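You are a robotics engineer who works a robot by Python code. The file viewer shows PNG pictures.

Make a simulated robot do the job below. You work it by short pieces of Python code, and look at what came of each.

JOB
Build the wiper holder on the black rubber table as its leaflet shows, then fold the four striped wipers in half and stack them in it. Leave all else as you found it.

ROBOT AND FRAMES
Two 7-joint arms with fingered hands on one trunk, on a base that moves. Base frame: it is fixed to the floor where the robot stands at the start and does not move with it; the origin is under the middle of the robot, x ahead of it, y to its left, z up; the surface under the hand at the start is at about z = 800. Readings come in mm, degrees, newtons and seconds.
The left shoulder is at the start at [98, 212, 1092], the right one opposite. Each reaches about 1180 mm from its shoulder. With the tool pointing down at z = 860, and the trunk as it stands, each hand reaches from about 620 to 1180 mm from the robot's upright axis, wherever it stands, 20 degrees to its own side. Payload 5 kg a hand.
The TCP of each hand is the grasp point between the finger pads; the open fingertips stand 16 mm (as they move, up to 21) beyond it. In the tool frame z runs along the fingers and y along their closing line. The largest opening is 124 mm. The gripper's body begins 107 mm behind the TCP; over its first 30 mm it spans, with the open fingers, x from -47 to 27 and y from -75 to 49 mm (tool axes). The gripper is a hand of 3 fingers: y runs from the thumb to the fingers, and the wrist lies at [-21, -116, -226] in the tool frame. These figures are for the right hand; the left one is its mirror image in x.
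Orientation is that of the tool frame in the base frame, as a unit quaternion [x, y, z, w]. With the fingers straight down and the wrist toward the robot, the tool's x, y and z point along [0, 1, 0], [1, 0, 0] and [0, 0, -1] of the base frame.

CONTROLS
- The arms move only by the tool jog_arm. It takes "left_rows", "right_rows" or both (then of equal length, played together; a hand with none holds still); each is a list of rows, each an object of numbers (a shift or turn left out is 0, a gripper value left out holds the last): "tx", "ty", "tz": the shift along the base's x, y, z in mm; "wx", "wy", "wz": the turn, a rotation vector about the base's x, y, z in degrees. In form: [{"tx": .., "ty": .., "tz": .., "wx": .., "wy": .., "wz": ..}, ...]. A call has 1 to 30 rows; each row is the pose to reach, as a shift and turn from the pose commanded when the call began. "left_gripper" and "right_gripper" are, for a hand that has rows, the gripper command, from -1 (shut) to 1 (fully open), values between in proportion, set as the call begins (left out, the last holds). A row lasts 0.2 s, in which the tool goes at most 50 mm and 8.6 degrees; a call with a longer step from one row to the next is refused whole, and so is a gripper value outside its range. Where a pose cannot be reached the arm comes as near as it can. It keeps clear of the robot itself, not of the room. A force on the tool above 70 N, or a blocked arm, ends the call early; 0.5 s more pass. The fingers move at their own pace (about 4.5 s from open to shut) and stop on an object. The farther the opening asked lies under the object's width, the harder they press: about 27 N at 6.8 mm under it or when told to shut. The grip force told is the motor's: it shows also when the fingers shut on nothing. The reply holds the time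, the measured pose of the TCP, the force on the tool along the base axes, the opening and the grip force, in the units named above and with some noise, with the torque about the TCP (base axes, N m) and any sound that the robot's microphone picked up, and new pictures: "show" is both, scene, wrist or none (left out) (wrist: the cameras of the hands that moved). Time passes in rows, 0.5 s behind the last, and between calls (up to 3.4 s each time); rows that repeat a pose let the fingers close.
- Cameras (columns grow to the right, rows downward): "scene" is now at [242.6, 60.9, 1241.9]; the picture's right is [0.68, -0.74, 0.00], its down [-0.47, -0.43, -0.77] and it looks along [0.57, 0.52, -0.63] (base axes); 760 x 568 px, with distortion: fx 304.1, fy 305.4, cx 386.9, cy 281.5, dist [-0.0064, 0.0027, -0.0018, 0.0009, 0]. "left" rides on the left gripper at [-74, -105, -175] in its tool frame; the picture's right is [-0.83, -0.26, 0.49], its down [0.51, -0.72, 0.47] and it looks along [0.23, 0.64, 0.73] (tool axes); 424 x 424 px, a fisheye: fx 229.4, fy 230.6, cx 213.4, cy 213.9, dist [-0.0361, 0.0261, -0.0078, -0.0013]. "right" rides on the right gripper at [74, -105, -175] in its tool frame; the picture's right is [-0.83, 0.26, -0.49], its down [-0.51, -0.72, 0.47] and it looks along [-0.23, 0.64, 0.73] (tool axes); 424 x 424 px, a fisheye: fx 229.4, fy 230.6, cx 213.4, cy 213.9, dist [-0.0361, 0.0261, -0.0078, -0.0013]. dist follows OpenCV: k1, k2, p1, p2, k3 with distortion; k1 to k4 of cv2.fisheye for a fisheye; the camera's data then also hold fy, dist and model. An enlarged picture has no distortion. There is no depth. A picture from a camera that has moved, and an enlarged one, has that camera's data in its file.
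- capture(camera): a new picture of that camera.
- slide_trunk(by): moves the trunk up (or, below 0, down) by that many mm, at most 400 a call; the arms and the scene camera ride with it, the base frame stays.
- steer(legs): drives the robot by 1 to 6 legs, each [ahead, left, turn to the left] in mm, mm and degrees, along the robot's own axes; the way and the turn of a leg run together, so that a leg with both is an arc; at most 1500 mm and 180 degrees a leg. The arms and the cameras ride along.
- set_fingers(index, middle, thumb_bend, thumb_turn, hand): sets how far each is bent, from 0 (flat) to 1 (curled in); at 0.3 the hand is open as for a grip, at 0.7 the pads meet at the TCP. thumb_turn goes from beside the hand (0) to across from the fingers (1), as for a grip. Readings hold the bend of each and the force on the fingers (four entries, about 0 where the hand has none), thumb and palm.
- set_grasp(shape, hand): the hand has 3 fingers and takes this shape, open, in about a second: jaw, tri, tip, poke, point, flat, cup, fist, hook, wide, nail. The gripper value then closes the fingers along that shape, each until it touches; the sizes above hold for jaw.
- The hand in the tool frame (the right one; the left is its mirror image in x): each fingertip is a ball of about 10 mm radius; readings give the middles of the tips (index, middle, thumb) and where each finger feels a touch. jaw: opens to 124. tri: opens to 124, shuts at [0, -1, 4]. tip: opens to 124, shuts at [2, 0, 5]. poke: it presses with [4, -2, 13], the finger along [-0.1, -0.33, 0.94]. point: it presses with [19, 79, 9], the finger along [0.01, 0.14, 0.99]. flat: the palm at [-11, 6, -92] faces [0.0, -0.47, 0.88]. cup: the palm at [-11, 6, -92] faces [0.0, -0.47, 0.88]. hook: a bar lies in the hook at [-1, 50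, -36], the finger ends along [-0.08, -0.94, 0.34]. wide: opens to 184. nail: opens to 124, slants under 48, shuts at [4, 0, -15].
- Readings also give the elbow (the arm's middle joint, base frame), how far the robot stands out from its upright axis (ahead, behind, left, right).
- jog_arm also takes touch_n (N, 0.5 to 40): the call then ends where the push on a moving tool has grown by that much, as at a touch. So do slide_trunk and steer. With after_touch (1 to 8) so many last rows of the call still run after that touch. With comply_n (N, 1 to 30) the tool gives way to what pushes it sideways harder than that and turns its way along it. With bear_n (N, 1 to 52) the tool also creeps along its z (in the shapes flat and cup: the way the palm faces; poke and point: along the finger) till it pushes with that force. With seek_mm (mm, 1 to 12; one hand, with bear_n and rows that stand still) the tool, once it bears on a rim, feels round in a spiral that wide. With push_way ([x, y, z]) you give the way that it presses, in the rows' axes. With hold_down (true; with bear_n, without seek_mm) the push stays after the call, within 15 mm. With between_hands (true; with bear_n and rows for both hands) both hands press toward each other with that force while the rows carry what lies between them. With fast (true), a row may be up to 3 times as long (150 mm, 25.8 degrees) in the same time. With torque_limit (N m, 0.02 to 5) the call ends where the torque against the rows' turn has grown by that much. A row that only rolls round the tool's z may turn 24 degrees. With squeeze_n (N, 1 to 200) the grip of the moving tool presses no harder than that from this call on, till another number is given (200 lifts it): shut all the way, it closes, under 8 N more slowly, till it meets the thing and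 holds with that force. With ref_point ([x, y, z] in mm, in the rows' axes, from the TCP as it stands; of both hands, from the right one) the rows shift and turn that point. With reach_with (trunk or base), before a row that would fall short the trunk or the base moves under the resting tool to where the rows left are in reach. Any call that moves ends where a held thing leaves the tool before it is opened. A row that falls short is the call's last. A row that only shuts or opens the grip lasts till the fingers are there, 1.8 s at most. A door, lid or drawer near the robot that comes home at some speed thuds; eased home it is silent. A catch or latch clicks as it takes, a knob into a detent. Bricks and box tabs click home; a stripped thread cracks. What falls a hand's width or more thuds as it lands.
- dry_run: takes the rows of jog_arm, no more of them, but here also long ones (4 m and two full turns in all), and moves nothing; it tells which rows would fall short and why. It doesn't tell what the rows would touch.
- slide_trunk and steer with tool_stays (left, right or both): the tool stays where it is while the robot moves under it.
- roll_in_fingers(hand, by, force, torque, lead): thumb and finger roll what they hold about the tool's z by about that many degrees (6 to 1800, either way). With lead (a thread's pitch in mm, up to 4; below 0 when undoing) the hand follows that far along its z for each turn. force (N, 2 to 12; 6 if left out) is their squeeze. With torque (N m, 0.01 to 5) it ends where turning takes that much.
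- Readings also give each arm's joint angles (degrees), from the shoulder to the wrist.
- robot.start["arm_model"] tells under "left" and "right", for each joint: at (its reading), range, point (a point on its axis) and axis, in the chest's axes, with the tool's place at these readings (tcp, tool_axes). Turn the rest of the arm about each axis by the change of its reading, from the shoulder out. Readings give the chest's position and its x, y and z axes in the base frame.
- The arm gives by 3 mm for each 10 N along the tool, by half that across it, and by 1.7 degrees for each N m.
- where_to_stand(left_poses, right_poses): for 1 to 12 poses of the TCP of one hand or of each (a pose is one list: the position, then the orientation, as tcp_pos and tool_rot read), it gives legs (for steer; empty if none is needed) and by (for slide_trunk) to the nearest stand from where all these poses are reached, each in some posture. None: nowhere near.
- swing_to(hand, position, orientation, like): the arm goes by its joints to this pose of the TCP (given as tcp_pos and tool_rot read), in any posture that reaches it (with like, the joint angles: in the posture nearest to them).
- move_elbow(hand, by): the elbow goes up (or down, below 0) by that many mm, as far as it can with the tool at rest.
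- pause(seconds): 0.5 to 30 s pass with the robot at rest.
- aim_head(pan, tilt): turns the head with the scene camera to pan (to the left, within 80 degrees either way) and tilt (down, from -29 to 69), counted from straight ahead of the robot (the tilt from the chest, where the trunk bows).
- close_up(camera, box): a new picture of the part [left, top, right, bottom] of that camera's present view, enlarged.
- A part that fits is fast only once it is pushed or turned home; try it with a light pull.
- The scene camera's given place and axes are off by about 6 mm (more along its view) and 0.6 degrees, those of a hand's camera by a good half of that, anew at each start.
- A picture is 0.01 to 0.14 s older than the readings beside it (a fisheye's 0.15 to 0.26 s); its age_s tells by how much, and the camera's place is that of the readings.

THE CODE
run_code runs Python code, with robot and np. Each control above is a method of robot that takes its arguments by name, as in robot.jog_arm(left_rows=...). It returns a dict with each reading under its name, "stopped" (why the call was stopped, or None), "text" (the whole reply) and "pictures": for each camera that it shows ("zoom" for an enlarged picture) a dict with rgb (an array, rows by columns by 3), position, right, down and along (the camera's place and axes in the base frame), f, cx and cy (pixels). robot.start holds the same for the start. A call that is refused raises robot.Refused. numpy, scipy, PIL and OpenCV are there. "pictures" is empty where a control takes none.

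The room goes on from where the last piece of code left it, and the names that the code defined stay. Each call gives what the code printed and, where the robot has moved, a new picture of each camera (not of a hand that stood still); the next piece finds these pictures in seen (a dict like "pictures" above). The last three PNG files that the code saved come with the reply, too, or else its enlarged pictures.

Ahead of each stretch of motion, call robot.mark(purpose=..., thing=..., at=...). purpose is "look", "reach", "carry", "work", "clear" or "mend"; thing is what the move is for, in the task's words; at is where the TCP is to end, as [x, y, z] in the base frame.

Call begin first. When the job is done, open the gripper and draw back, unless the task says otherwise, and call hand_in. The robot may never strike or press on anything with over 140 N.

Request:
begin()

```text
The code runs in /workdir/runs/start0.
clock: 0.0
left_tcp_pos: [593.5, 614.2, 1045.8]
left_tool_rot: [0.707, 0.707, 0.001, 0.002]
left_wrist_force: [0.0, 0.0, 0.0]
left_torque: [0.0, 0.0, 0.0]
left_gripper_width: 123.8
left_finger_force: 0.1
left_shape: jaw
left_bend: [0.3, 0.3, 0.3, 0.97]
left_finger forces: [0.0, 0.0, 0.1, 0.0, 0.0, 0.0]
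left_fingertips: [[-9.1, 71.0, 4.4], [14.9, 72.5, 5.4], [0.1, -72.3, 1.0]]
left_joint angles: [40.4, 75.0, 32.9, 108.6, 77.9, -93.1, 10.2]
left_elbow: [135.8, 678.9, 989.9]
right_tcp_pos: [600.6, 41.1, 1023.5]
right_tool_rot: [0.707, 0.707, -0.001, 0.0]
right_wrist_force: [0.0, 0.0, 0.0]
right_torque: [0.0, 0.0, 0.0]
right_gripper_width: 123.8
right_finger_force: 0.0
right_shape: jaw
right_bend: [0.3, 0.3, 0.3, 0.97]
right_finger forces: [0.0, 0.0, 0.0, 0.0, 0.1, 0.1]
right_fingertips: [[8.6, 71.1, 4.4], [-15.4, 72.5, 4.6], [-0.2, -72.0, 2.7]]
right_joint angles: [141.7, 30.1, -83.6, 126.6, 72.7, -97.3, 94.3]
right_elbow: [512.1, -420.9, 1212.9]
trunk travel left (down, up): [-281.0, 283.0]
robot x, y, heading: [-0.9, 1.1, 0.0]
stands out: [700.0, 300.0, 760.0, 500.0]
chest position: [81.7, -0.0, 1103.5]
chest axes: [[0.8102, -0.0001, -0.5861], [0.0001, 1.0, 0.0], [0.5861, -0.0001, 0.8102]]
head pan, tilt: [42.6, 39.4]
at 0 s; pictures: scene, right, left
```

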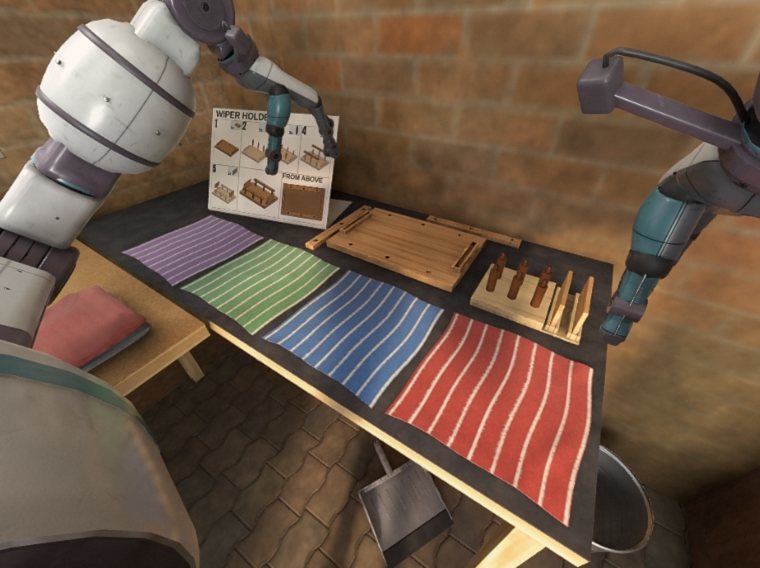

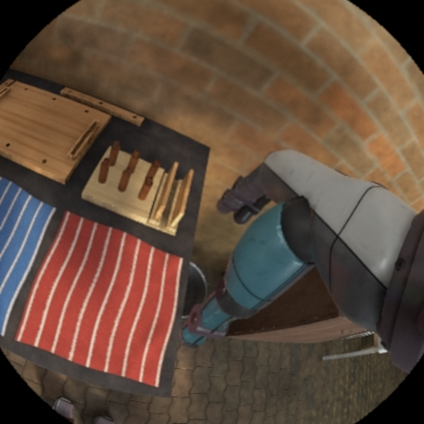

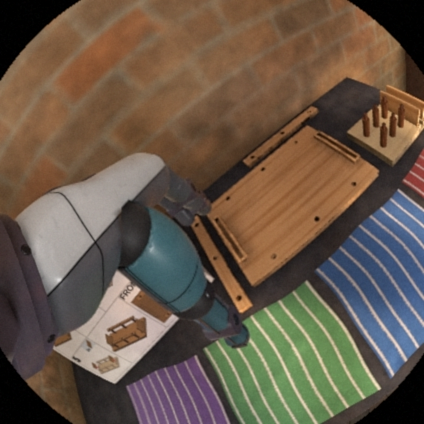

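```python
from PIL import Image
import cv2
def save(p,name):
    Image.fromarray(p['rgb']).save(name)
r=robot.close_up(camera='scene',box=[200,100,350,235]); print(r['text']); p=r['pictures']['zoom']; save(p,'a.png'); print({k:v for k,v in p.items() if k!='rgb'}, p['rgb'].shape)
r=robot.close_up(camera='scene',box=[295,190,535,310]); save(r['pictures']['zoom'],'b.png')
r=robot.close_up(camera='scene',box=[460,240,610,355]); save(r['pictures']['zoom'],'c.png')
print(robot.start.keys()); print(robot.start['arm_model'])
print({k:v for k,v in robot.start['pictures']['scene'].items() if k!='rgb'})
print({k:v for k,v in robot.start['pictures']['left'].items() if k!='rgb'})
```

```text
4.23 times; it has an f, cx and cy of its own
{'position': array([ 242.6,   60.9, 1241.9]), 'right': array([ 0.6773, -0.7357,  0.    ]), 'down': array([-0.4665, -0.4294, -0.7733]), 'along': array([ 0.5689,  0.5237, -0.6341]), 'f': 1285.1, 'cx': 854.2, 'cy': 763.6, 'age_s': 0.026} (568, 760, 3)
dict_keys(['stopped', 'text', 'clock', 'left_tcp_pos', 'left_tool_rot', 'left_wrist_force', 'left_torque', 'left_gripper_width', 'left_finger_force', 'left_shape', 'left_bend', 'left_finger forces', 'left_fingertips', 'left_joint angles', 'left_elbow', 'right_tcp_pos', 'right_tool_rot', 'right_wrist_force', 'right_torque', 'right_gripper_width', 'right_finger_force', 'right_shape', 'right_bend', 'right_finger forces', 'right_fingertips', 'right_joint angles', 'right_elbow', 'trunk travel left (down, up)', 'robot x, y, heading', 'stands out', 'chest position', 'chest axes', 'head pan, tilt', 'pictures', 'arm_model'])
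{'left': {'at': [40.39, 75.04, 32.87, 108.59, 77.93, -93.14, 10.2], 'range': [[-66.0, 170.0], [-23.0, 147.0], [-147.0, 147.0], [2.0, 144.0], [-164.0, 164.0], [-115.0, 115.0], [-172.0, 172.0]], 'point': [[20.0, 127.9, 0.0], [20.0, 211.7, 0.0], [44.0, 350.4, -28.2], [110.8, 678.9, -60.2], [152.5, 688.7, 79.2], [221.9, 636.0, 366.6], [274.5, 636.0, 350.7]], 'axis': [[0.0, -1.0, 0.0], [0.7616, 0.0, 0.6481], [-0.1673, -0.9661, 0.1966], [0.9392, -0.2168, -0.2663], [-0.2309, 0.1752, -0.9571], [-0.0521, -0.9845, -0.1677], [-0.9575, 0.0015, 0.2886]], 'slides': [False, False, False, False, False, False, False], 'tcp': [448.5, 614.3, 253.2], 'tool_axes': [[0.001, 1.0, -0.002], [0.8067, 0.0004, 0.591], [0.591, -0.0022, -0.8067]]}, 'right': {'at': [141.69, 30.07, -83.61, 126.64, 72.75, -97.28, 94.33], 'range': [[-66.0, 170.0], [-23.0, 147.0], [-147.0, 147.0], [2.0, 144.0], [-164.0, 164.0], [-115.0, 115.0], [-172.0, 172.0]], 'point': [[20.0, -128.0, 0.0], [20.0, -211.7, 0.0], [97.0, -283.6, 97.5], [284.6, -420.6, 341.4], [284.7, -276.8, 365.6], [241.9, 20.2, 354.7], [294.4, 20.1, 338.4]], 'axis': [[0.0, -1.0, 0.0], [0.7847, 0.0, -0.6199], [0.5365, -0.5011, 0.679], [-0.8144, -0.0963, 0.5723], [-0.1425, 0.9891, -0.0363], [0.2958, 0.0776, 0.9521], [0.955, -0.0014, -0.2966]], 'slides': [False, False, False, False, False, False, False], 'tcp': [467.6, 41.1, 239.3], 'tool_axes': [[0.0007, 1.0, -0.0024], [0.8116, 0.0008, 0.5842], [0.5842, -0.0023, -0.8116]]}}
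{'position': array([ 242.6,   60.9, 1241.9]), 'right': array([ 0.6773, -0.7357,  0.    ]), 'down': array([-0.4665, -0.4294, -0.7733]), 'along': array([ 0.5689,  0.5237, -0.6341]), 'f': 304.1, 'cx': 386.9, 'cy': 281.5, 'fy': 305.4, 'dist': array([-0.0064,  0.0027, -0.0018,  0.0009,  0.    ]), 'model': 'radial', 'age_s': 0.026}
{'position': array([ 487.1,  540.9, 1220.6]), 'right': array([-0.2584, -0.8315, -0.4919]), 'down': array([-0.7189,  0.5057, -0.4769]), 'along': array([ 0.6453,  0.2304, -0.7283]), 'f': 229.4, 'cx': 213.4, 'cy': 213.9, 'fy': 230.6, 'dist': array([-0.0361,  0.0261, -0.0078, -0.0013]), 'model': 'fisheye', 'age_s': 0.177}
at 0 s; pictures: a.png, b.png, c.png
```

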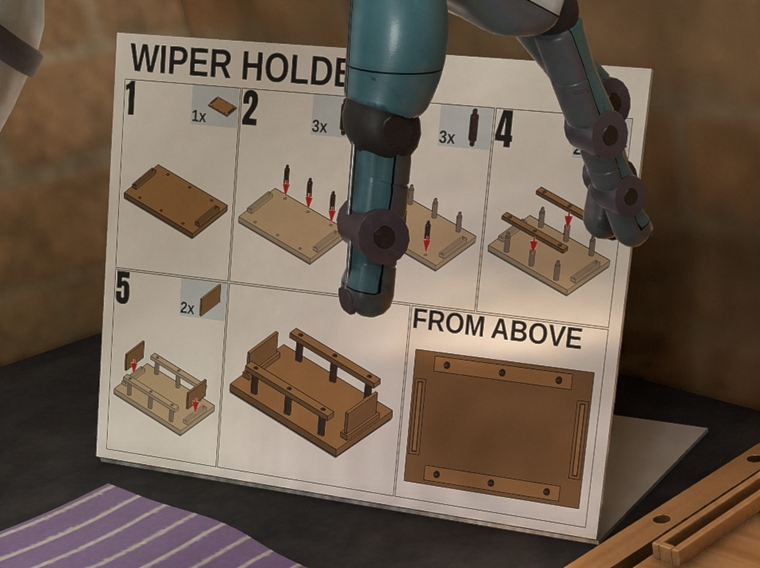

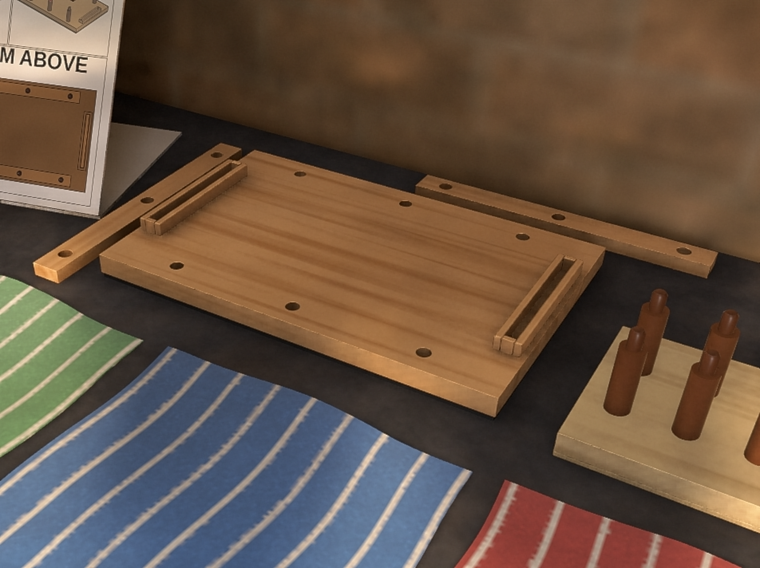

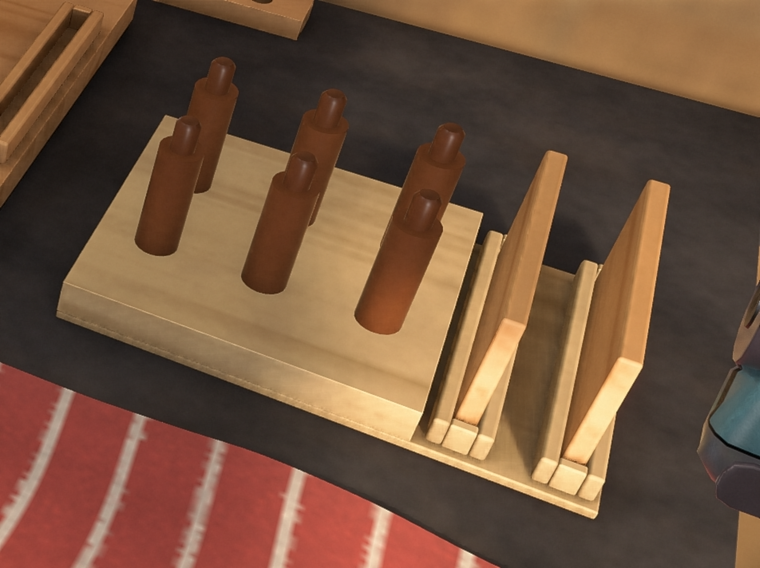

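```python
from scipy.spatial.transform import Rotation as Rot
np.set_printoptions(precision=1,suppress=True,linewidth=150)
def ray(p,u,v):
    fy=p.get('fy',p['f'])
    K=np.array([[p['f'],0,p['cx']],[0,fy,p['cy']],[0,0,1.]])
    pt=np.array([[[u,v]]],float)
    m=p.get('model')
    if m=='fisheye':
        x,y=cv2.fisheye.undistortPoints(pt,K,np.array(p['dist'],float))[0,0]
    elif m=='radial':
        x,y=cv2.undistortPoints(pt,K,np.array(p['dist'],float))[0,0]
    else:
        x,y=(u-p['cx'])/p['f'],(v-p['cy'])/fy
    d=x*np.array(p['right'])+y*np.array(p['down'])+np.array(p['along'])
    return np.array(p['position'],float),d/np.linalg.norm(d)
def onz(p,u,v,z):
    o,d=ray(p,u,v); return o+d*(z-o[2])/d[2]
def proj(p,P):
    P=np.atleast_2d(np.array(P,float))-np.array(p['position'])
    c=np.stack([P@np.array(p['right']),P@np.array(p['down']),P@np.array(p['along'])],1)
    fy=p.get('fy',p['f'])
    K=np.array([[p['f'],0,p['cx']],[0,fy,p['cy']],[0,0,1.]])
    m=p.get('model')
    if m=='fisheye':
        return cv2.fisheye.projectPoints(c[None],np.zeros(3),np.zeros(3),K,np.array(p['dist'],float))[0][0]
    return cv2.projectPoints(c,np.zeros(3),np.zeros(3),K,np.array(p['dist'],float) if m=='radial' else None)[0][:,0]
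def tri(obs):
    A=np.zeros((3,3));b=np.zeros(3)
    rs=[ray(*o) for o in obs]
    for o,d in rs:
        M=np.eye(3)-np.outer(d,d);A+=M;b+=M@o
    X=np.linalg.solve(A,b)
    return X,[float(np.linalg.norm(np.cross(X-o,d))) for o,d in rs]
def zoom(cam,box,name=None):
    p=robot.close_up(camera=cam,box=[int(b) for b in box])['pictures']['zoom']
    if name: save(p,name)
    return p
S0=robot.start['pictures']
z1=zoom('scene',[205,110,285,170],'a.png')
z2=zoom('scene',[265,110,345,175],'b.png')
z3=zoom('scene',[205,160,335,230],'c.png')
```

```text
at 0 s; pictures: a.png, b.png, c.png
```

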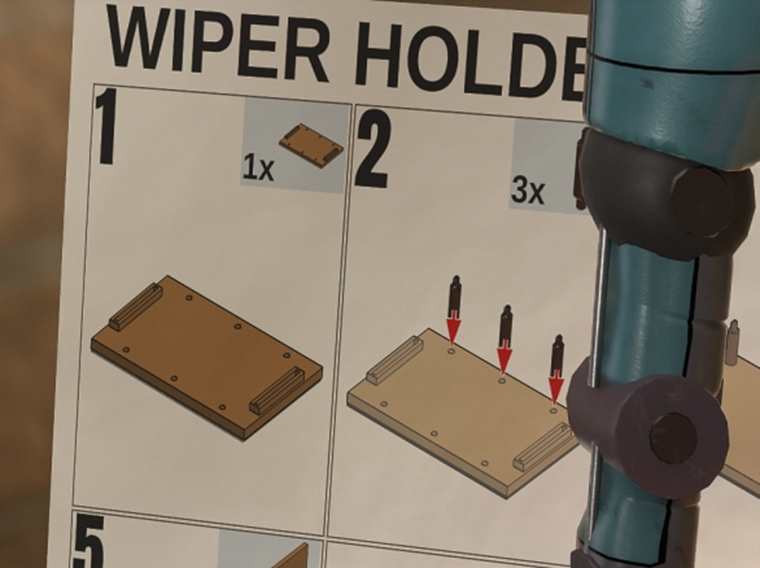

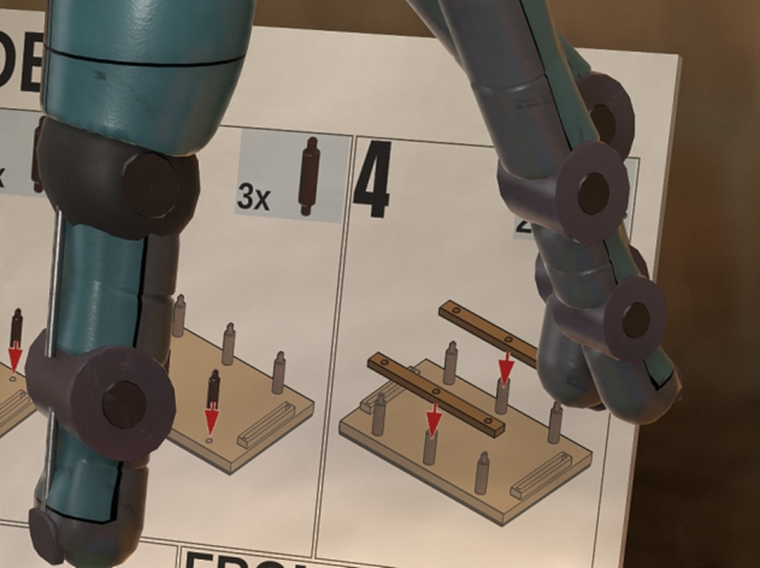

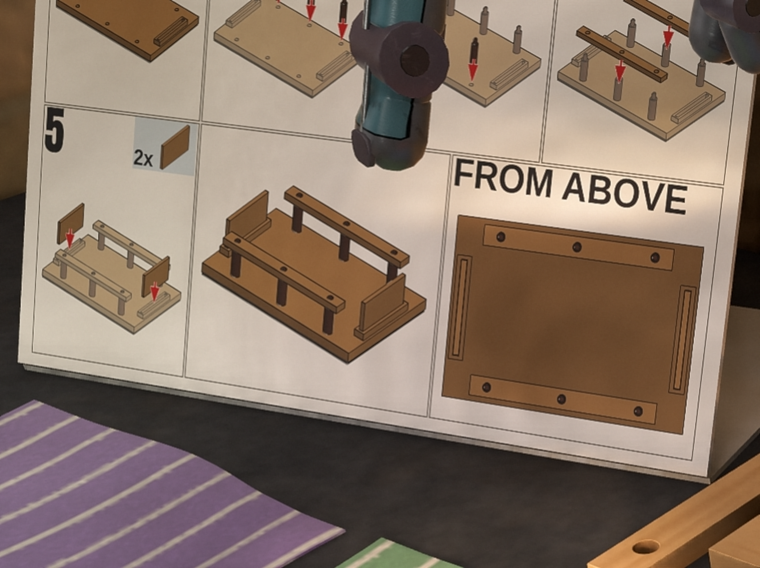

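```python
zl=zoom('left',[180,95,390,315],'a.png')
zr=zoom('right',[70,130,210,250],'b.png')
zr2=zoom('right',[0,65,160,195],'c.png')
for z in (zl,zr,zr2): print(z['rgb'].shape,{k:v for k,v in z.items() if k!='rgb'})
```

```text
(424, 424, 3) {'position': array([ 487.1,  540.9, 1220.6]), 'right': array([-0.3, -0.8, -0.5]), 'down': array([-0.7,  0.5, -0.5]), 'along': array([ 0.6,  0.2, -0.7]), 'f': 304.6, 'cx': 62.1, 'cy': 233.4, 'age_s': 0.177}
(424, 424, 3) {'position': array([ 496.1,  114.7, 1198. ]), 'right': array([ 0.3, -0.8,  0.5]), 'down': array([-0.7, -0.5, -0.5]), 'along': array([ 0.6, -0.2, -0.7]), 'f': 555.5, 'cx': 432.1, 'cy': 286.1, 'age_s': 0.216}
(424, 424, 3) {'position': array([ 496.1,  114.7, 1198. ]), 'right': array([ 0.3, -0.8,  0.5]), 'down': array([-0.7, -0.5, -0.5]), 'along': array([ 0.6, -0.2, -0.7]), 'f': 205.7, 'cx': 441.0, 'cy': 441.0, 'age_s': 0.216}
at 0 s; pictures: a.png, b.png, c.png
```

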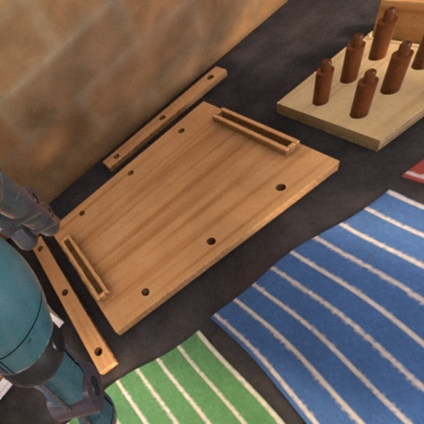

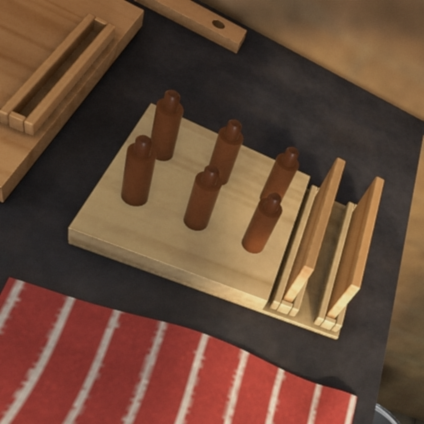

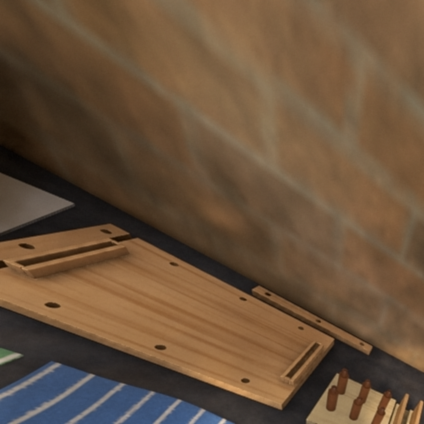

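```python
sb=zoom('scene',[295,190,535,310]); sc=zoom('scene',[460,240,610,355])
pts={
'hole front R':[(sb,423.5,352.5),(zl,281,187),(zr2,245,380.5)],
'hole front M':[(sb,292,306),(zl,211,241),(zr2,160,347.5)],
'hole front L':[(sb,177,266),(zl,145,292),(zr2,52,305)],
'hole back R':[(sb,523,237),(zl,181.5,130.5),(zr2,301.5,328.5)],
'hole back M':[(sb,405,203.5),(zl,131,172.5),(zr2,243,299)],
'hole back L':[(sb,300,174),(zl,82,213),(zr2,174,264)],
'corner FR top':[(sb,497,398),(zl,339,161),(zr2,282,404)],
'corner FL top':[(sb,99,254),(zl,119,331)],
'corner BR top':[(sb,605,248),(zl,204,101),(zr2,335,339)],
'railB hole R':[(sb,684,251),(zl,210,76),(zr2,362,346)],
'railB hole M':[(sb,559,217),(zl,162,116.5),(zr2,318,321)],
'railB hole L':[(sb,445,186),(zl,116,156),(zr2,268,293.5)],
'railL hole near':[(sb,64,254),(zl,98,352)],
'railL hole mid':[(sb,147,200),(zl,65,292),(zr2,26,245.5)],
'railL hole far':[(sb,217,155),(zl,39,246),(zr2,107,231)],
'post FL top':[(sc,188,121),(zr,143,141),(zl,371,72)],
'post FM top':[(sc,303,158),(zr,212,171),(zl,406,44)],
'post FR top':[(sc,426,196),(zr,275,198)],
'post BL top':[(sc,223,62),(zr,172,94),(zl,327,62)],
'post BM top':[(sc,333,95),(zr,235,124),(zl,358,36)],
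'post BR top':[(sc,451,130),(zr,293,151),(zl,391,11)],
'rack FL top':[(sc,63,282),(zr,69,228),(zl,378,139)],
'rack BL top':[(sc,166,116),(zr,152,103),(zl,277,103)],
'rack FR top':[(sc,421,410),(zr,268,300)],
'rack BR top':[(sc,483,213),(zr,310,174)],
'panel1 top near':[(sc,515,322),(zr,307,269)],
'panel1 top far':[(sc,557,153),(zr,341,159)],
'panel2 top near':[(sc,631,361),(zr,353,288)],
'panel2 top far':[(sc,659,183),(zr,379,179)],
}
for k,o in pts.items():
    X,e=tri(o); print(k,X,np.array(e))
```

```text
hole front R [711.4 364.6 819.7] [1.4 1.6 2.2]
hole front M [690.9 473.8 818.8] [0.8 1.3 1.8]
hole front L [671.  583.4 817.3] [0.9 0.8 1.3]
hole back R [901.3 399.9 817.5] [1.2 2.2 2.9]
hole back M [879.3 509.  818.1] [0.9 2.1 2.5]
hole back L [860.3 619.4 816.2] [0.9 1.8 2.1]
corner FR top [705.3 297.3 819.3] [1.  1.3 1.5]
corner FL top [636.9 638.5 821.3] [0.7 0.7]
corner BR top [933.3 339.5 817.9] [0.9 2.3 2.3]
railB hole R [989.5 293.8 807.1] [1.4 5.6 6.8]
railB hole M [969.  403.8 808.2] [2.1 4.1 4.5]
railB hole L [949.6 514.  807.1] [1.1 2.3 2.3]
railL hole near [630.  681.3 806.2] [0.1 0.1]
railL hole mid [739.3 700.9 806.8] [0.6 0.8 1.1]
railL hole far [852.8 723.8 805.1] [1.4 4.2 2.9]
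post FL top [751.4 234.6 881.6] [2.2 2.9 1.3]
post FM top [760.2 190.  881.2] [2.  3.  1.6]
post FR top [761.4 144.5 887. ] [2.2 2.2]
post BL top [801.1 244.  881.5] [2.4 2.7 1. ]
post BM top [810.3 199.4 881.2] [2.1 3.  1.7]
post BR top [818.5 154.7 880.9] [2.5 2.8 0.7]
rack FL top [705.1 250.5 816.9] [1.7 3.6 3.6]
rack BL top [842.2 275.9 816.4] [2.  2.8 1.9]
rack FR top [726.5 112.  821.6] [2.4 2.4]
rack BR top [867.6 138.2 817.6] [3.1 3.1]
panel1 top near [735.8  99.1 869.5] [3.5 3.5]
panel1 top far [853.7 120.9 867.4] [3. 3.]
panel2 top near [743.1  63.1 868.7] [3.9 3.9]
panel2 top far [858.8  84.7 867.9] [3.5 3.5]
at 0 s; pictures: 011_zoom.png, 012_zoom.png
```

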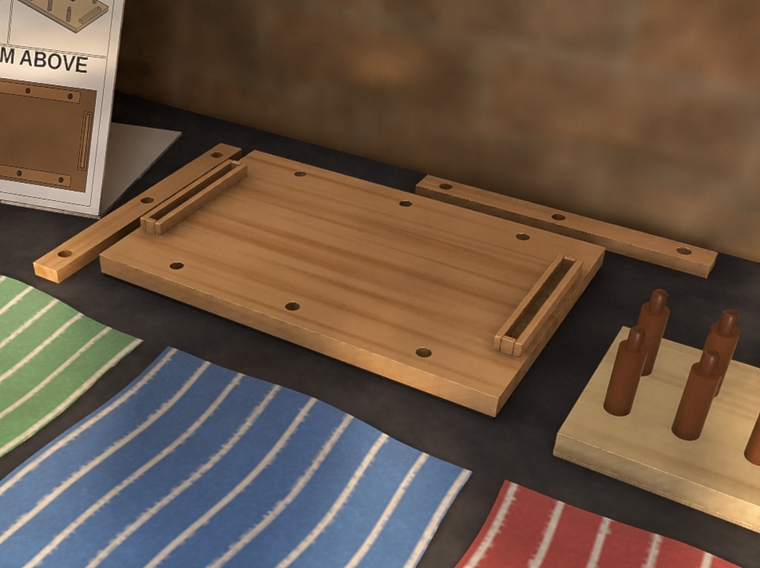

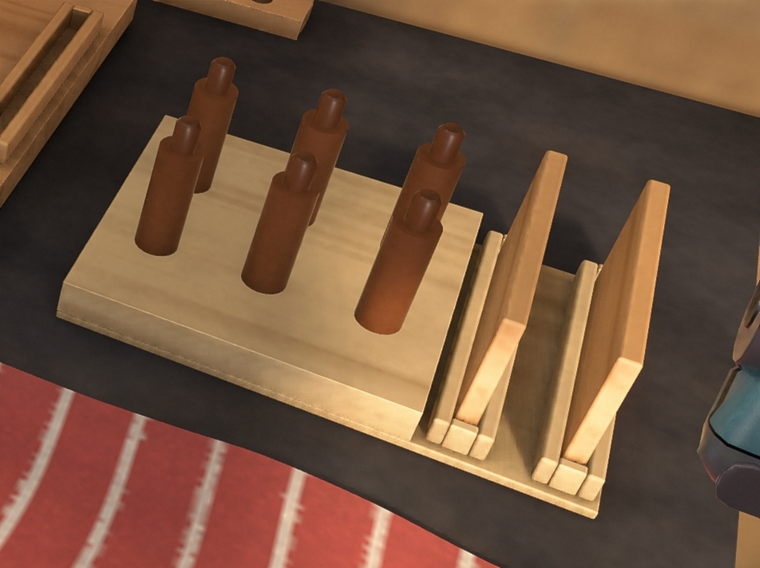

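```python
sc0=robot.capture(camera='scene')['pictures']['scene']
def topview(p,z,x0,x1,y0,y1,s=1.0,name=None,grid=50):
    xs=np.arange(x1,x0,-1/s); ys=np.arange(y1,y0,-1/s)
    X,Y=np.meshgrid(xs,ys,indexing='ij')
    P=np.stack([X.ravel(),Y.ravel(),np.full(X.size,z)],1)
    uv=proj(p,P).reshape(X.shape+(2,)).astype(np.float32)
    dep=((P-np.array(p['position']))@np.array(p['along'])).reshape(X.shape)
    im=cv2.remap(p['rgb'],uv[...,0],uv[...,1],cv2.INTER_CUBIC)
    im[dep<=1]=0
    im=np.ascontiguousarray(im)
    if grid:
        ov=im.copy()
        for gx in range(int(np.ceil(x0/grid))*grid,int(x1),grid):
            r=int(round((x1-gx)*s)); cv2.line(ov,(0,r),(im.shape[1],r),(0,255,255),1); cv2.putText(im,str(gx),(2,r-2),0,0.4,(255,255,0),1);cv2.putText(ov,str(gx),(2,r-2),0,0.4,(255,255,0),1)
        for gy in range(int(np.ceil(y0/grid))*grid,int(y1),grid):
            c=int(round((y1-gy)*s)); cv2.line(ov,(c,0),(c,im.shape[0]),(0,255,255),1); cv2.putText(im,str(gy),(c+2,12),0,0.4,(255,255,0),1);cv2.putText(ov,str(gy),(c+2,12),0,0.4,(255,255,0),1)
        im=cv2.addWeighted(im,0.7,ov,0.3,0)
    if name: Image.fromarray(im).save(name)
    return im
topview(sc0,800,150,1150,-100,1400,0.9,'a.png',100)
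for k,(u,v) in dict(redFL=(388,412),redFR=(568,524),redBR=(593,368),redBL=(455,313),blueFL=(264,338),blueFR=(371,407),blueBR=(443,311),blueBL=(348,270),grFL=(181,288),grFR=(253,334),grBR=(339,267),grBL=(270,239),puFL=(122,252),puFR=(173,285),puBR=(263,237),puBL=(211,215),tFR=(589,562),tBR=(613,264),tFL=(76,238)).items():
    print(k,onz(sc0,u,v,800))
```

```text
redFL [412.5 215.1 800. ]
redFR [454.4 -30.7 800. ]
redBR [705.9  10.1 800. ]
redBL [658.8 255.6 800. ]
blueFL [360.6 482.5 800. ]
blueFR [400.7 239.6 800. ]
blueBR [647.  276.9 800. ]
blueBL [607.7 524.  800. ]
grFL [309.1 749.2 800. ]
grFR [351.5 506.7 800. ]
grBR [600.8 549.1 800. ]
grBL [555.6 788.2 800. ]
puFL [ 258.6 1014.8  800. ]
puFR [300.7 773.6 800. ]
puBR [547.9 812.  800. ]
puBL [ 505.8 1051.1  800. ]
tFR [435.3 -58.5 800. ]
tBR [1065.    61.4  800. ]
tFL [ 190.5 1189.9  800. ]
at 0 s; pictures: a.png
```

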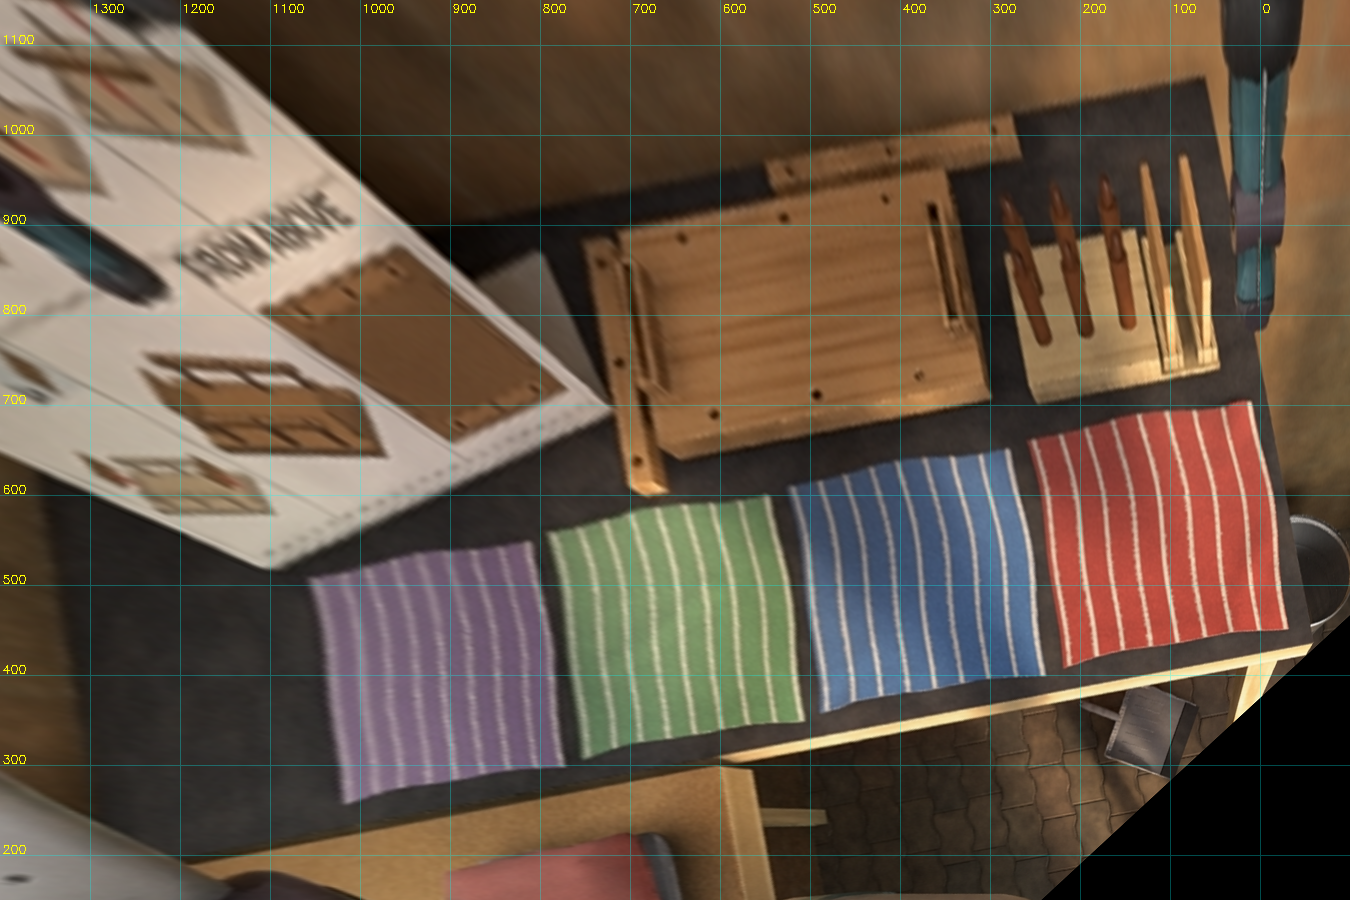

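```python
TH=np.radians(10.5)
U=np.array([np.cos(TH),np.sin(TH),0]);V=np.array([-np.sin(TH),np.cos(TH),0]);Z=np.array([0,0,1.])
def W(u,v,z): return u*U+v*V+z*Z
def T(P): P=np.array(P,float); return np.array([P@U,P@V,P[2]])
def Rt(yaw=0,lean=0,side=0):
    # yaw: direction of tool y, from table's u; lean>0: wrist leans back (toward -y of tool); side about tool y
    R0=np.array([[0,1,0],[1,0,0],[0,0,-1.]]).T
    return Rot.from_euler('z',np.degrees(TH)+yaw,degrees=True)*Rot.from_euler('y',-lean,degrees=True)*Rot.from_euler('x',side,degrees=True)*Rot.from_matrix(R0)
def pose(u,v,z,yaw=0,lean=0): return list(W(u,v,z))+list(Rt(yaw,lean).as_quat())
st=robot.start
def ws(l=None,r=None):
    kw={}
    if l: kw['left_poses']=l
    if r: kw['right_poses']=r
    x=robot.where_to_stand(**kw); print(x['text'])
ws(r=[pose(781,94,860),pose(832,3,860),pose(959,452,860),pose(767,452,860),pose(767,229,860),pose(1026,220,810)])
ws(r=[pose(800,-37,860,90),pose(864,180,860,90),pose(864,495,860,90),pose(790,555,810,90)])
ws(l=[pose(460,120,810),pose(680,120,810)],r=[pose(460,-100,810),pose(680,-100,810)])
ws(l=[pose(460,935,810),pose(680,935,810)],r=[pose(460,720,810),pose(680,720,810)])
ws(l=[pose(864,445,830)],r=[pose(864,230,830)])
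zoom('right',[0,300,260,424],'a.png');zoom('scene',[0,220,300,440],'b.png');zoom('scene',[560,380,760,568],'c.png');
```

```text
legs: [[75.0, 300.0, 0.0]]
by: 0.0
legs: [[75.0, 375.0, 0.0]]
by: 0.0
legs: []
by: 200.0
legs: [[0.0, 300.0, 0.0], [0.0, 0.0, 15.0]]
by: 0.0
legs: [[75.0, 75.0, 0.0]]
by: 0.0
at 0 s; pictures: scene, a.png, b.png, c.png
```

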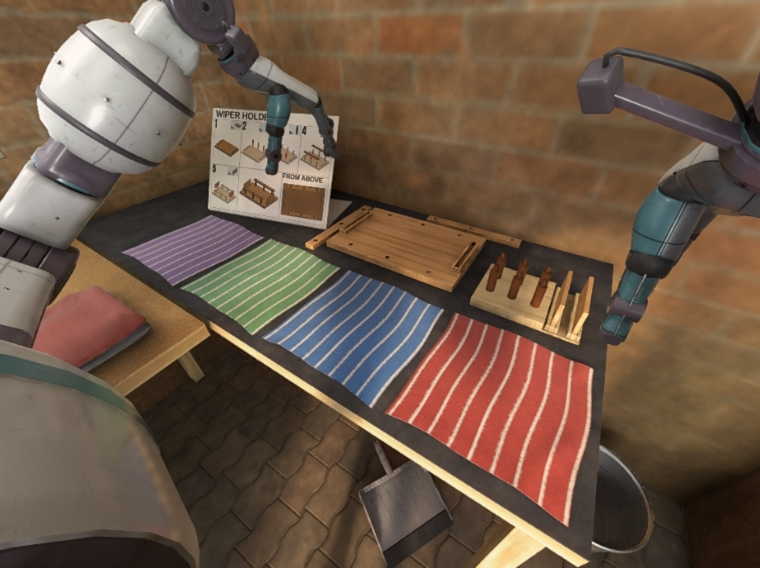

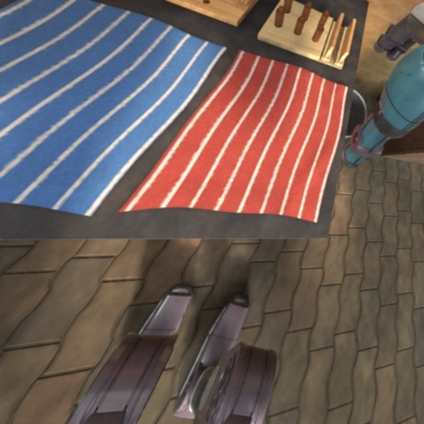

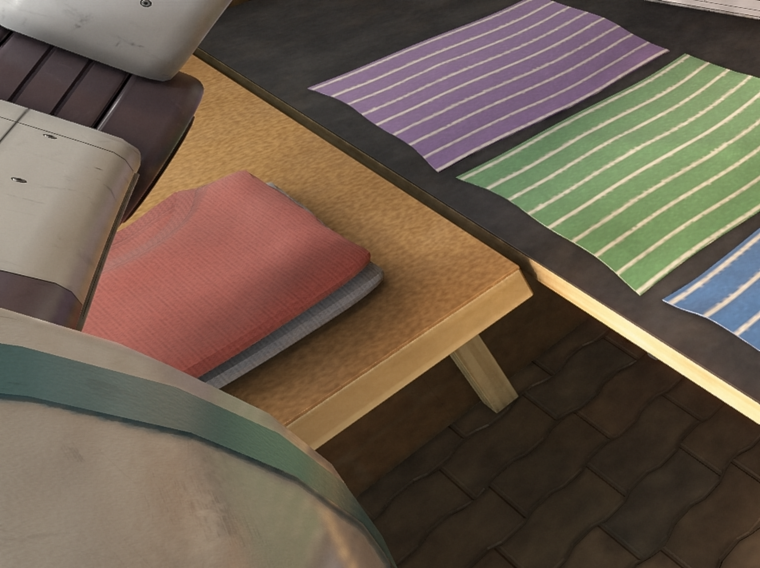

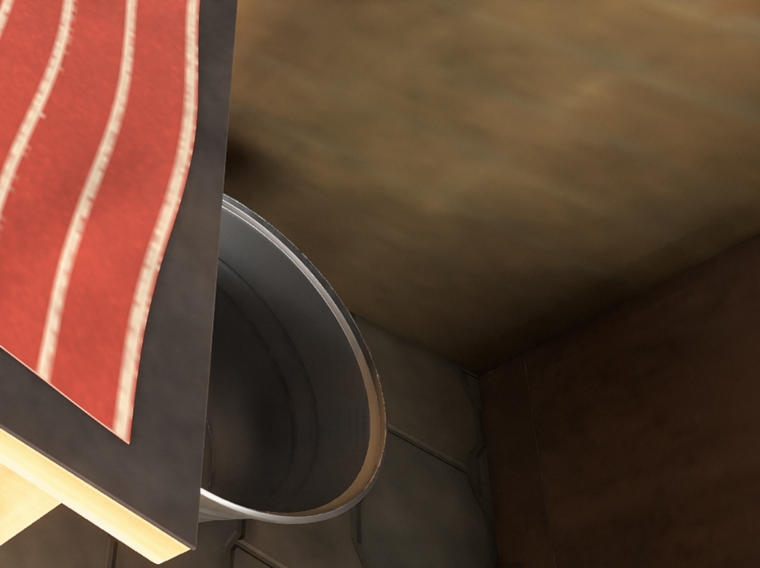

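```python
za=zoom('right',[0,300,260,424]);zb=zoom('scene',[0,220,300,440]);zc=zoom('scene',[560,380,760,568]);zd=zoom('scene',[200,100,350,235])
print('feet',onz(za,183,287,20),onz(za,242,296,20),onz(za,130,340,350),onz(za,255,350,350))
print('wall foot',T(onz(zc,356,314,0)),T(onz(zc,480,375,0)))
print('side table',T(onz(zb,519,267,800)),T(onz(zb,290,425,800)),T(onz(zb,519,267,780)))
print('table edges',[T(onz(sc0,u,v,800)) for u,v in [(589,562),(613,264),(76,238),(209,320),(340,191),(205,181)]])
# leaflet
bl=onz(zd,98,459,802);br=onz(zd,598,537,802);print('leaf bottom',T(bl),T(br),'foot',T(onz(zd,708,429,801)))
e=(br-bl)/np.linalg.norm(br-bl)
for (u,v),b in (((118,33),bl),((652,70),br)):
    o,d=ray(zd,u,v); t=((b-o)@e)/(d@e); print('top',T(o+t*d))
AM=robot.start['arm_model']
def fk(hand,q):
    m=AM[hand]; R=np.eye(3); t=np.zeros(3); pts=[]
    for i in range(7):
        a=np.array(m['axis'][i]);a=a/np.linalg.norm(a);p=np.array(m['point'][i])
        pts.append(R@p+t)
        Ri=Rot.from_rotvec(a*np.radians(q[i]-m['at'][i])).as_matrix()
        t=R@(p-Ri@p)+t; R=R@Ri
    return R@np.array(m['tcp'])+t, R@np.array(m['tool_axes']).T, np.array(pts)
for h in ('left','right'):
    p,R,pts=fk(h,AM[h]['at']); print(np.linalg.norm(np.diff(pts,axis=0),axis=1), R.T@(pts[5]-p), R.T@np.array(AM[h]['axis'][6])*100)
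```

```text
feet [109.3 101.   20. ] [ 112.7 -106.9   20. ] [138.5 144.  350. ] [ 143.  -135.8  350. ]
wall foot [1056.  -557.8    0. ] [1058.9 -675.2    0. ]
side table [404.1 535.9 800. ] [244.1 533.8 800. ] [411.1 559.4 780. ]
table edges [array([ 417.3, -136.9,  800. ]), array([1058.4, -133.7,  800. ]), array([ 404.2, 1135.3,  800. ]), array([415., 538., 800.]), array([1047.8,  715.7,  800. ]), array([ 845.9, 1214.7,  800. ])]
leaf bottom [707.4 981.2 802. ] [818.3 580.9 802. ] foot [997.6 622.3 801. ]
top [ 856.  1022.4 1062. ]
top [ 968.9  622.6 1060.8]
[ 83.8 143.6 336.7 145.8 300.3  55. ] [  21.2 -115.8 -225.4] [ -0.  -60.2 -79.9]
[ 83.7 143.5 336.8 145.8 300.3  55. ] [ -21.3 -115.8 -225.5] [-0.  60.2 79.9]
at 0 s; pictures: 024_zoom.png, 025_zoom.png, 026_zoom.png
```

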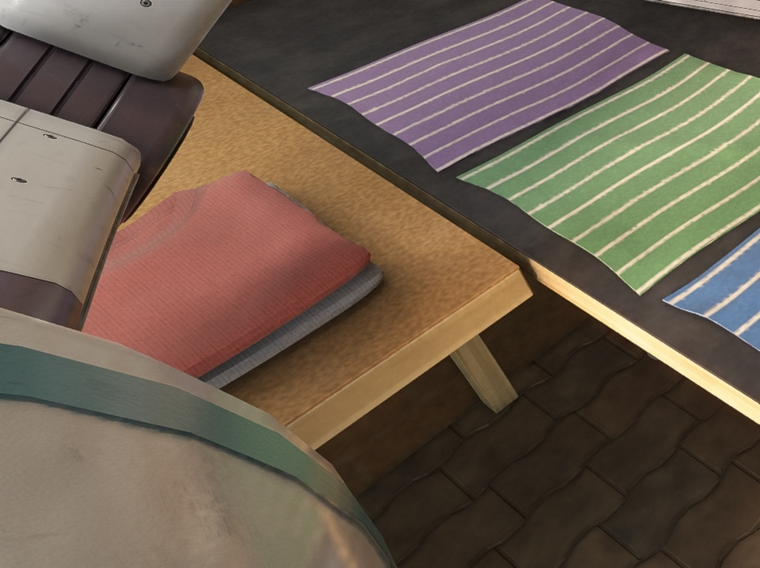

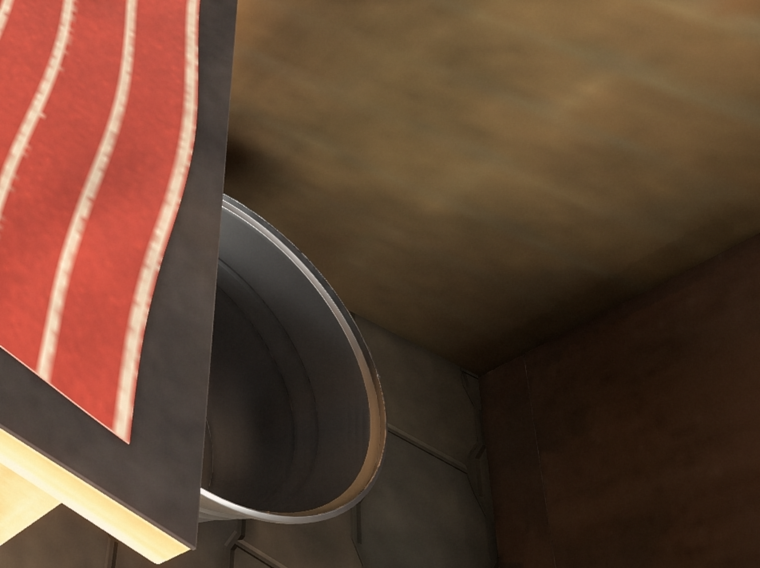

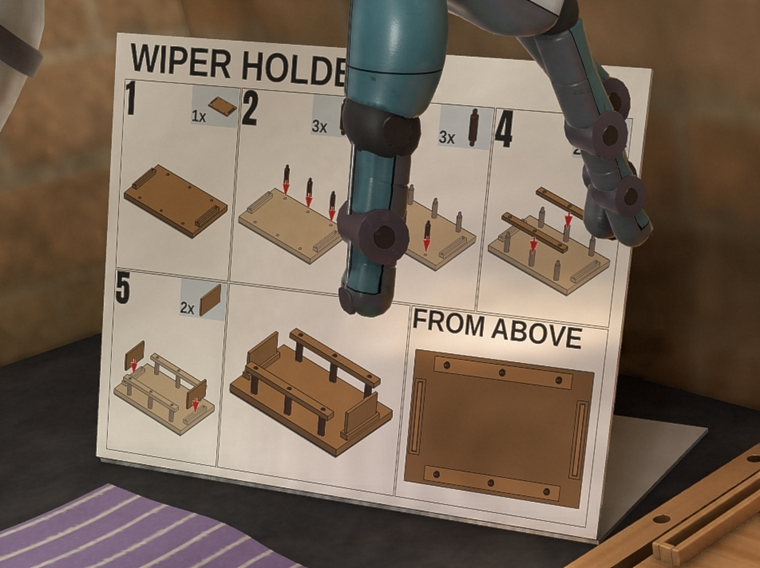

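```python
def rel(ps,u0,v0,h):
    out=[]
    Rz=Rot.from_euler('z',-(np.degrees(TH)+h),degrees=True); o=W(u0,v0,0)
    for p in ps:
        out.append(list(Rz.apply(np.array(p[:3])-o))+list((Rz*Rot.from_quat(p[3:])).as_quat()))
    return out
def wst(stand,l=None,r=None):
    kw={}
    if l: kw['left_poses']=rel(l,*stand)
    if r: kw['right_poses']=rel(r,*stand)
    return robot.where_to_stand(**kw)['text'].replace('\n',' ')
jobs={
'posts':dict(r=[pose(781,94,860),pose(832,3,860),pose(959,452,860),pose(767,452,860),pose(767,229,860),pose(959,452,940)]),
'railB':dict(r=[pose(1026,200,810,0,10),pose(959,340,880)]),
'railL':dict(l=[pose(810,555,810,-90),pose(767,380,880)]),
'railLr':dict(r=[pose(810,555,810,90),pose(767,300,880)]),
'panels':dict(r=[pose(800,-73,860,90),pose(864,180,860,90),pose(864,495,860,90),pose(864,495,960,90)]),
'holder':dict(l=[pose(920,435,850),pose(790,435,1010)],r=[pose(920,240,850),pose(790,240,1010)]),
}
for n,vc in (('red',12),('blue',285),('green',557),('purple',828)):
    jobs[n]=dict(l=[pose(568,vc+97,812),pose(568,vc+97,1000)],r=[pose(568,vc-97,812),pose(568,vc-97,1000)])
for stand in [(60,230,0),(0,230,0),(100,200,10),(0,230,20)]:
    print(stand)
    for n,j in jobs.items(): print('  ',n,wst(stand,**j))
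```

```text
(60, 230, 0)
   posts legs: [[75.0, 0.0, 0.0]] by: 0.0
   railB legs: [] by: 0.0
   railL legs: [] by: 0.0
   railLr legs: [[75.0, 0.0, 0.0]] by: 0.0
   panels legs: [[75.0, 75.0, 0.0]] by: 0.0
   holder legs: [] by: 0.0
   red legs: [] by: 200.0
   blue legs: [[-75.0, 0.0, 0.0]] by: 0.0
   green legs: [] by: 0.0
   purple legs: [[0.0, 75.0, 0.0]] by: 0.0
(0, 230, 0)
   posts legs: [[150.0, 0.0, 0.0]] by: 0.0
   railB legs: [[75.0, 0.0, 0.0]] by: 0.0
   railL legs: [[75.0, 0.0, 0.0]] by: 0.0
   railLr legs: [[75.0, 75.0, 0.0]] by: 0.0
   panels legs: [[150.0, 0.0, 0.0]] by: 0.0
   holder legs: [] by: 0.0
   red legs: [] by: 200.0
   blue legs: [] by: 0.0
   green legs: [] by: 0.0
   purple legs: [[0.0, 75.0, 0.0]] by: 0.0
(100, 200, 10)
   posts legs: [] by: 0.0
   railB legs: [] by: 0.0
   railL legs: [[75.0, 0.0, 0.0]] by: 0.0
   railLr legs: [] by: 0.0
   panels legs: [[75.0, 0.0, 0.0]] by: 0.0
   holder legs: [] by: 0.0
   red legs: [[-75.0, 75.0, 0.0]] by: 200.0
   blue legs: [[-75.0, -75.0, 0.0]] by: 0.0
   green legs: [] by: 0.0
   purple legs: [] by: 0.0
(0, 230, 20)
   posts legs: [[75.0, 0.0, 0.0]] by: 0.0
   railB legs: [] by: 0.0
   railL legs: [[150.0, 0.0, 0.0]] by: 100.0
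   railLr legs: [] by: -100.0
   panels legs: [[75.0, 0.0, 0.0]] by: 0.0
   holder legs: [[0.0, 0.0, -15.0]] by: 0.0
   red legs: [] by: 200.0
   blue legs: [[0.0, 0.0, -15.0]] by: 100.0
   green legs: [] by: 0.0
   purple legs: [] by: 0.0
at 0 s; pictures: scene
```

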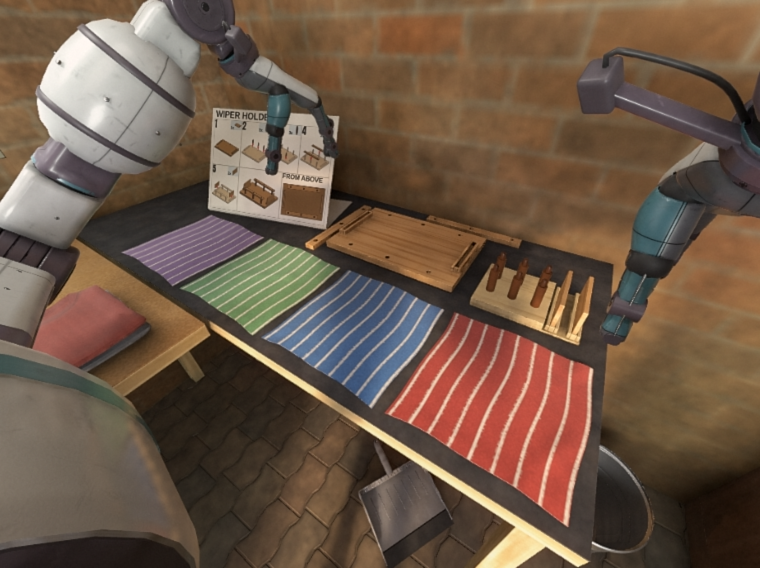

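```python
for stand in [(150,250,8),(140,255,5),(160,250,0)]:
    print(stand)
    for n,j in list(jobs.items())[:6]: print('  ',n,wst(stand,**j))
print('dustpan',T(onz(sc0,385,567,0)),T(onz(sc0,453,522,0)),T(onz(sc0,376,441,30)))
```

```text
(150, 250, 8)
   posts legs: [] by: 0.0
   railB legs: [] by: 0.0
   railL legs: [] by: 100.0
   railLr legs: [] by: 0.0
   panels legs: [] by: 0.0
   holder legs: [] by: 100.0
(140, 255, 5)
   posts legs: [] by: 0.0
   railB legs: [] by: 0.0
   railL legs: [] by: 100.0
   railLr legs: [] by: 0.0
   panels legs: [] by: 0.0
   holder legs: [] by: 0.0
(160, 250, 0)
   posts legs: [] by: 0.0
   railB legs: [] by: 0.0
   railL legs: [] by: 0.0
   railLr legs: [] by: 0.0
   panels legs: [] by: 0.0
   holder legs: [] by: 0.0
dustpan [381.4 106.1   0. ] [593.  -24.9   0. ] [662.1 324.6  30. ]
at 0 s; pictures: scene
```

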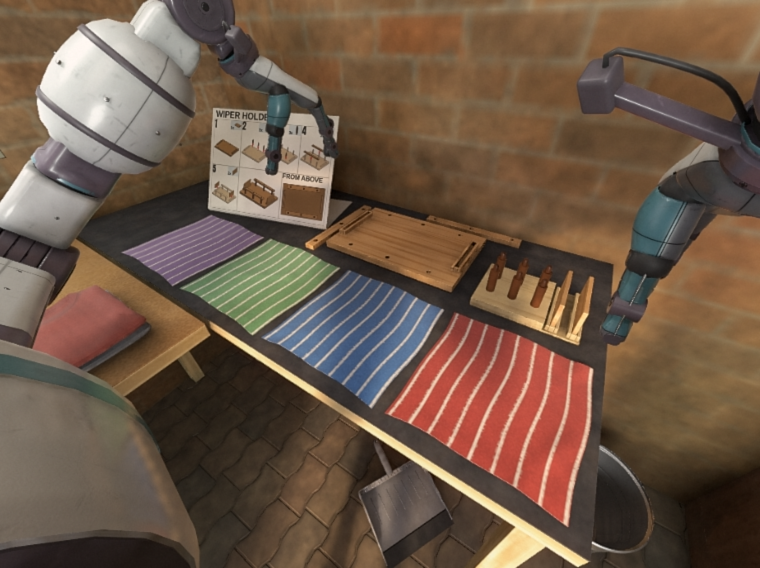

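```python
def show(r,keys=None):
    print(r['text'])
robot.mark(purpose='reach',thing='posts of the wiper holder',at=[690,420,1023])
r=robot.steer(legs=[[131,262,10.5]]); print(r['text'])
r=robot.aim_head(pan=0,tilt=10); print(r['text'])
```

```text
clock: 3.3
left_tcp_pos: [580.9, 982.4, 1045.5]
left_tool_rot: [0.64, 0.768, 0.001, 0.002]
left_wrist_force: [0.0, 0.0, 0.0]
left_torque: [0.0, 0.01, 0.0]
left_gripper_width: 123.8
left_finger_force: 0.0
left_shape: jaw
left_bend: [0.3, 0.3, 0.3, 0.97]
left_finger forces: [0.0, 0.0, 0.0, 0.0, 0.0, 0.0]
left_fingertips: [[-9.1, 71.0, 4.4], [14.9, 72.5, 5.4], [0.1, -72.3, 1.0]]
left_joint angles: [40.4, 75.0, 32.9, 108.6, 77.9, -93.1, 10.2]
left_elbow: [118.9, 964.0, 990.1]
right_tcp_pos: [690.8, 420.1, 1023.2]
right_tool_rot: [0.64, 0.768, -0.002, 0.001]
right_wrist_force: [0.4, 0.0, 0.0]
right_torque: [0.0, 0.07, 0.01]
right_gripper_width: 123.8
right_finger_force: 0.2
right_shape: jaw
right_bend: [0.3, 0.3, 0.3, 0.97]
right_finger forces: [0.0, 0.0, 0.1, 0.1, 0.1, 0.0]
right_fingertips: [[8.6, 71.1, 4.4], [-15.4, 72.5, 4.6], [-0.2, -72.0, 2.7]]
right_joint angles: [141.7, 30.1, -83.6, 126.6, 72.7, -97.3, 94.3]
right_elbow: [686.8, -50.9, 1213.0]
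trunk travel left (down, up): [-281.0, 283.0]
robot x, y, heading: [109.2, 270.3, 10.0]
stands out: [700.0, 300.0, 760.0, 500.0]
chest position: [187.6, 286.4, 1103.4]
chest axes: [[0.797, 0.1452, -0.5863], [-0.1795, 0.9838, -0.0004], [0.5767, 0.1056, 0.8101]]
head pan, tilt: [42.6, 39.4]
clock: 4.8
left_tcp_pos: [580.8, 982.0, 1046.0]
left_tool_rot: [0.64, 0.768, 0.001, 0.002]
left_wrist_force: [-0.1, -0.2, 0.2]
left_torque: [0.03, 0.0, 0.02]
left_gripper_width: 123.8
left_finger_force: 0.2
left_shape: jaw
left_bend: [0.3, 0.3, 0.3, 0.97]
left_finger forces: [0.1, 0.1, 0.0, 0.0, 0.1, 0.0]
left_fingertips: [[-9.1, 71.0, 4.4], [14.9, 72.5, 5.4], [0.1, -72.3, 1.0]]
left_joint angles: [40.4, 75.0, 32.9, 108.6, 77.9, -93.1, 10.2]
left_elbow: [118.9, 964.0, 990.1]
right_tcp_pos: [690.7, 419.6, 1023.4]
right_tool_rot: [0.64, 0.768, -0.001, 0.0]
right_wrist_force: [0.3, 0.0, 0.0]
right_torque: [-0.01, 0.05, 0.01]
right_gripper_width: 123.8
right_finger_force: 0.0
right_shape: jaw
right_bend: [0.3, 0.3, 0.3, 0.97]
right_finger forces: [0.0, 0.0, 0.0, 0.1, 0.1, 0.1]
right_fingertips: [[8.6, 71.1, 4.4], [-15.4, 72.5, 4.6], [-0.2, -72.0, 2.7]]
right_joint angles: [141.7, 30.1, -83.6, 126.6, 72.7, -97.3, 94.3]
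right_elbow: [686.8, -50.9, 1213.0]
trunk travel left (down, up): [-281.0, 283.0]
robot x, y, heading: [109.2, 270.4, 10.0]
stands out: [700.0, 300.0, 760.0, 500.0]
chest position: [187.5, 285.9, 1103.4]
chest axes: [[0.7971, 0.1454, -0.5861], [-0.1794, 0.9838, 0.0], [0.5766, 0.1052, 0.8102]]
head pan, tilt: [0.1, 10.0]
at 5 s; pictures: scene, right, left
```

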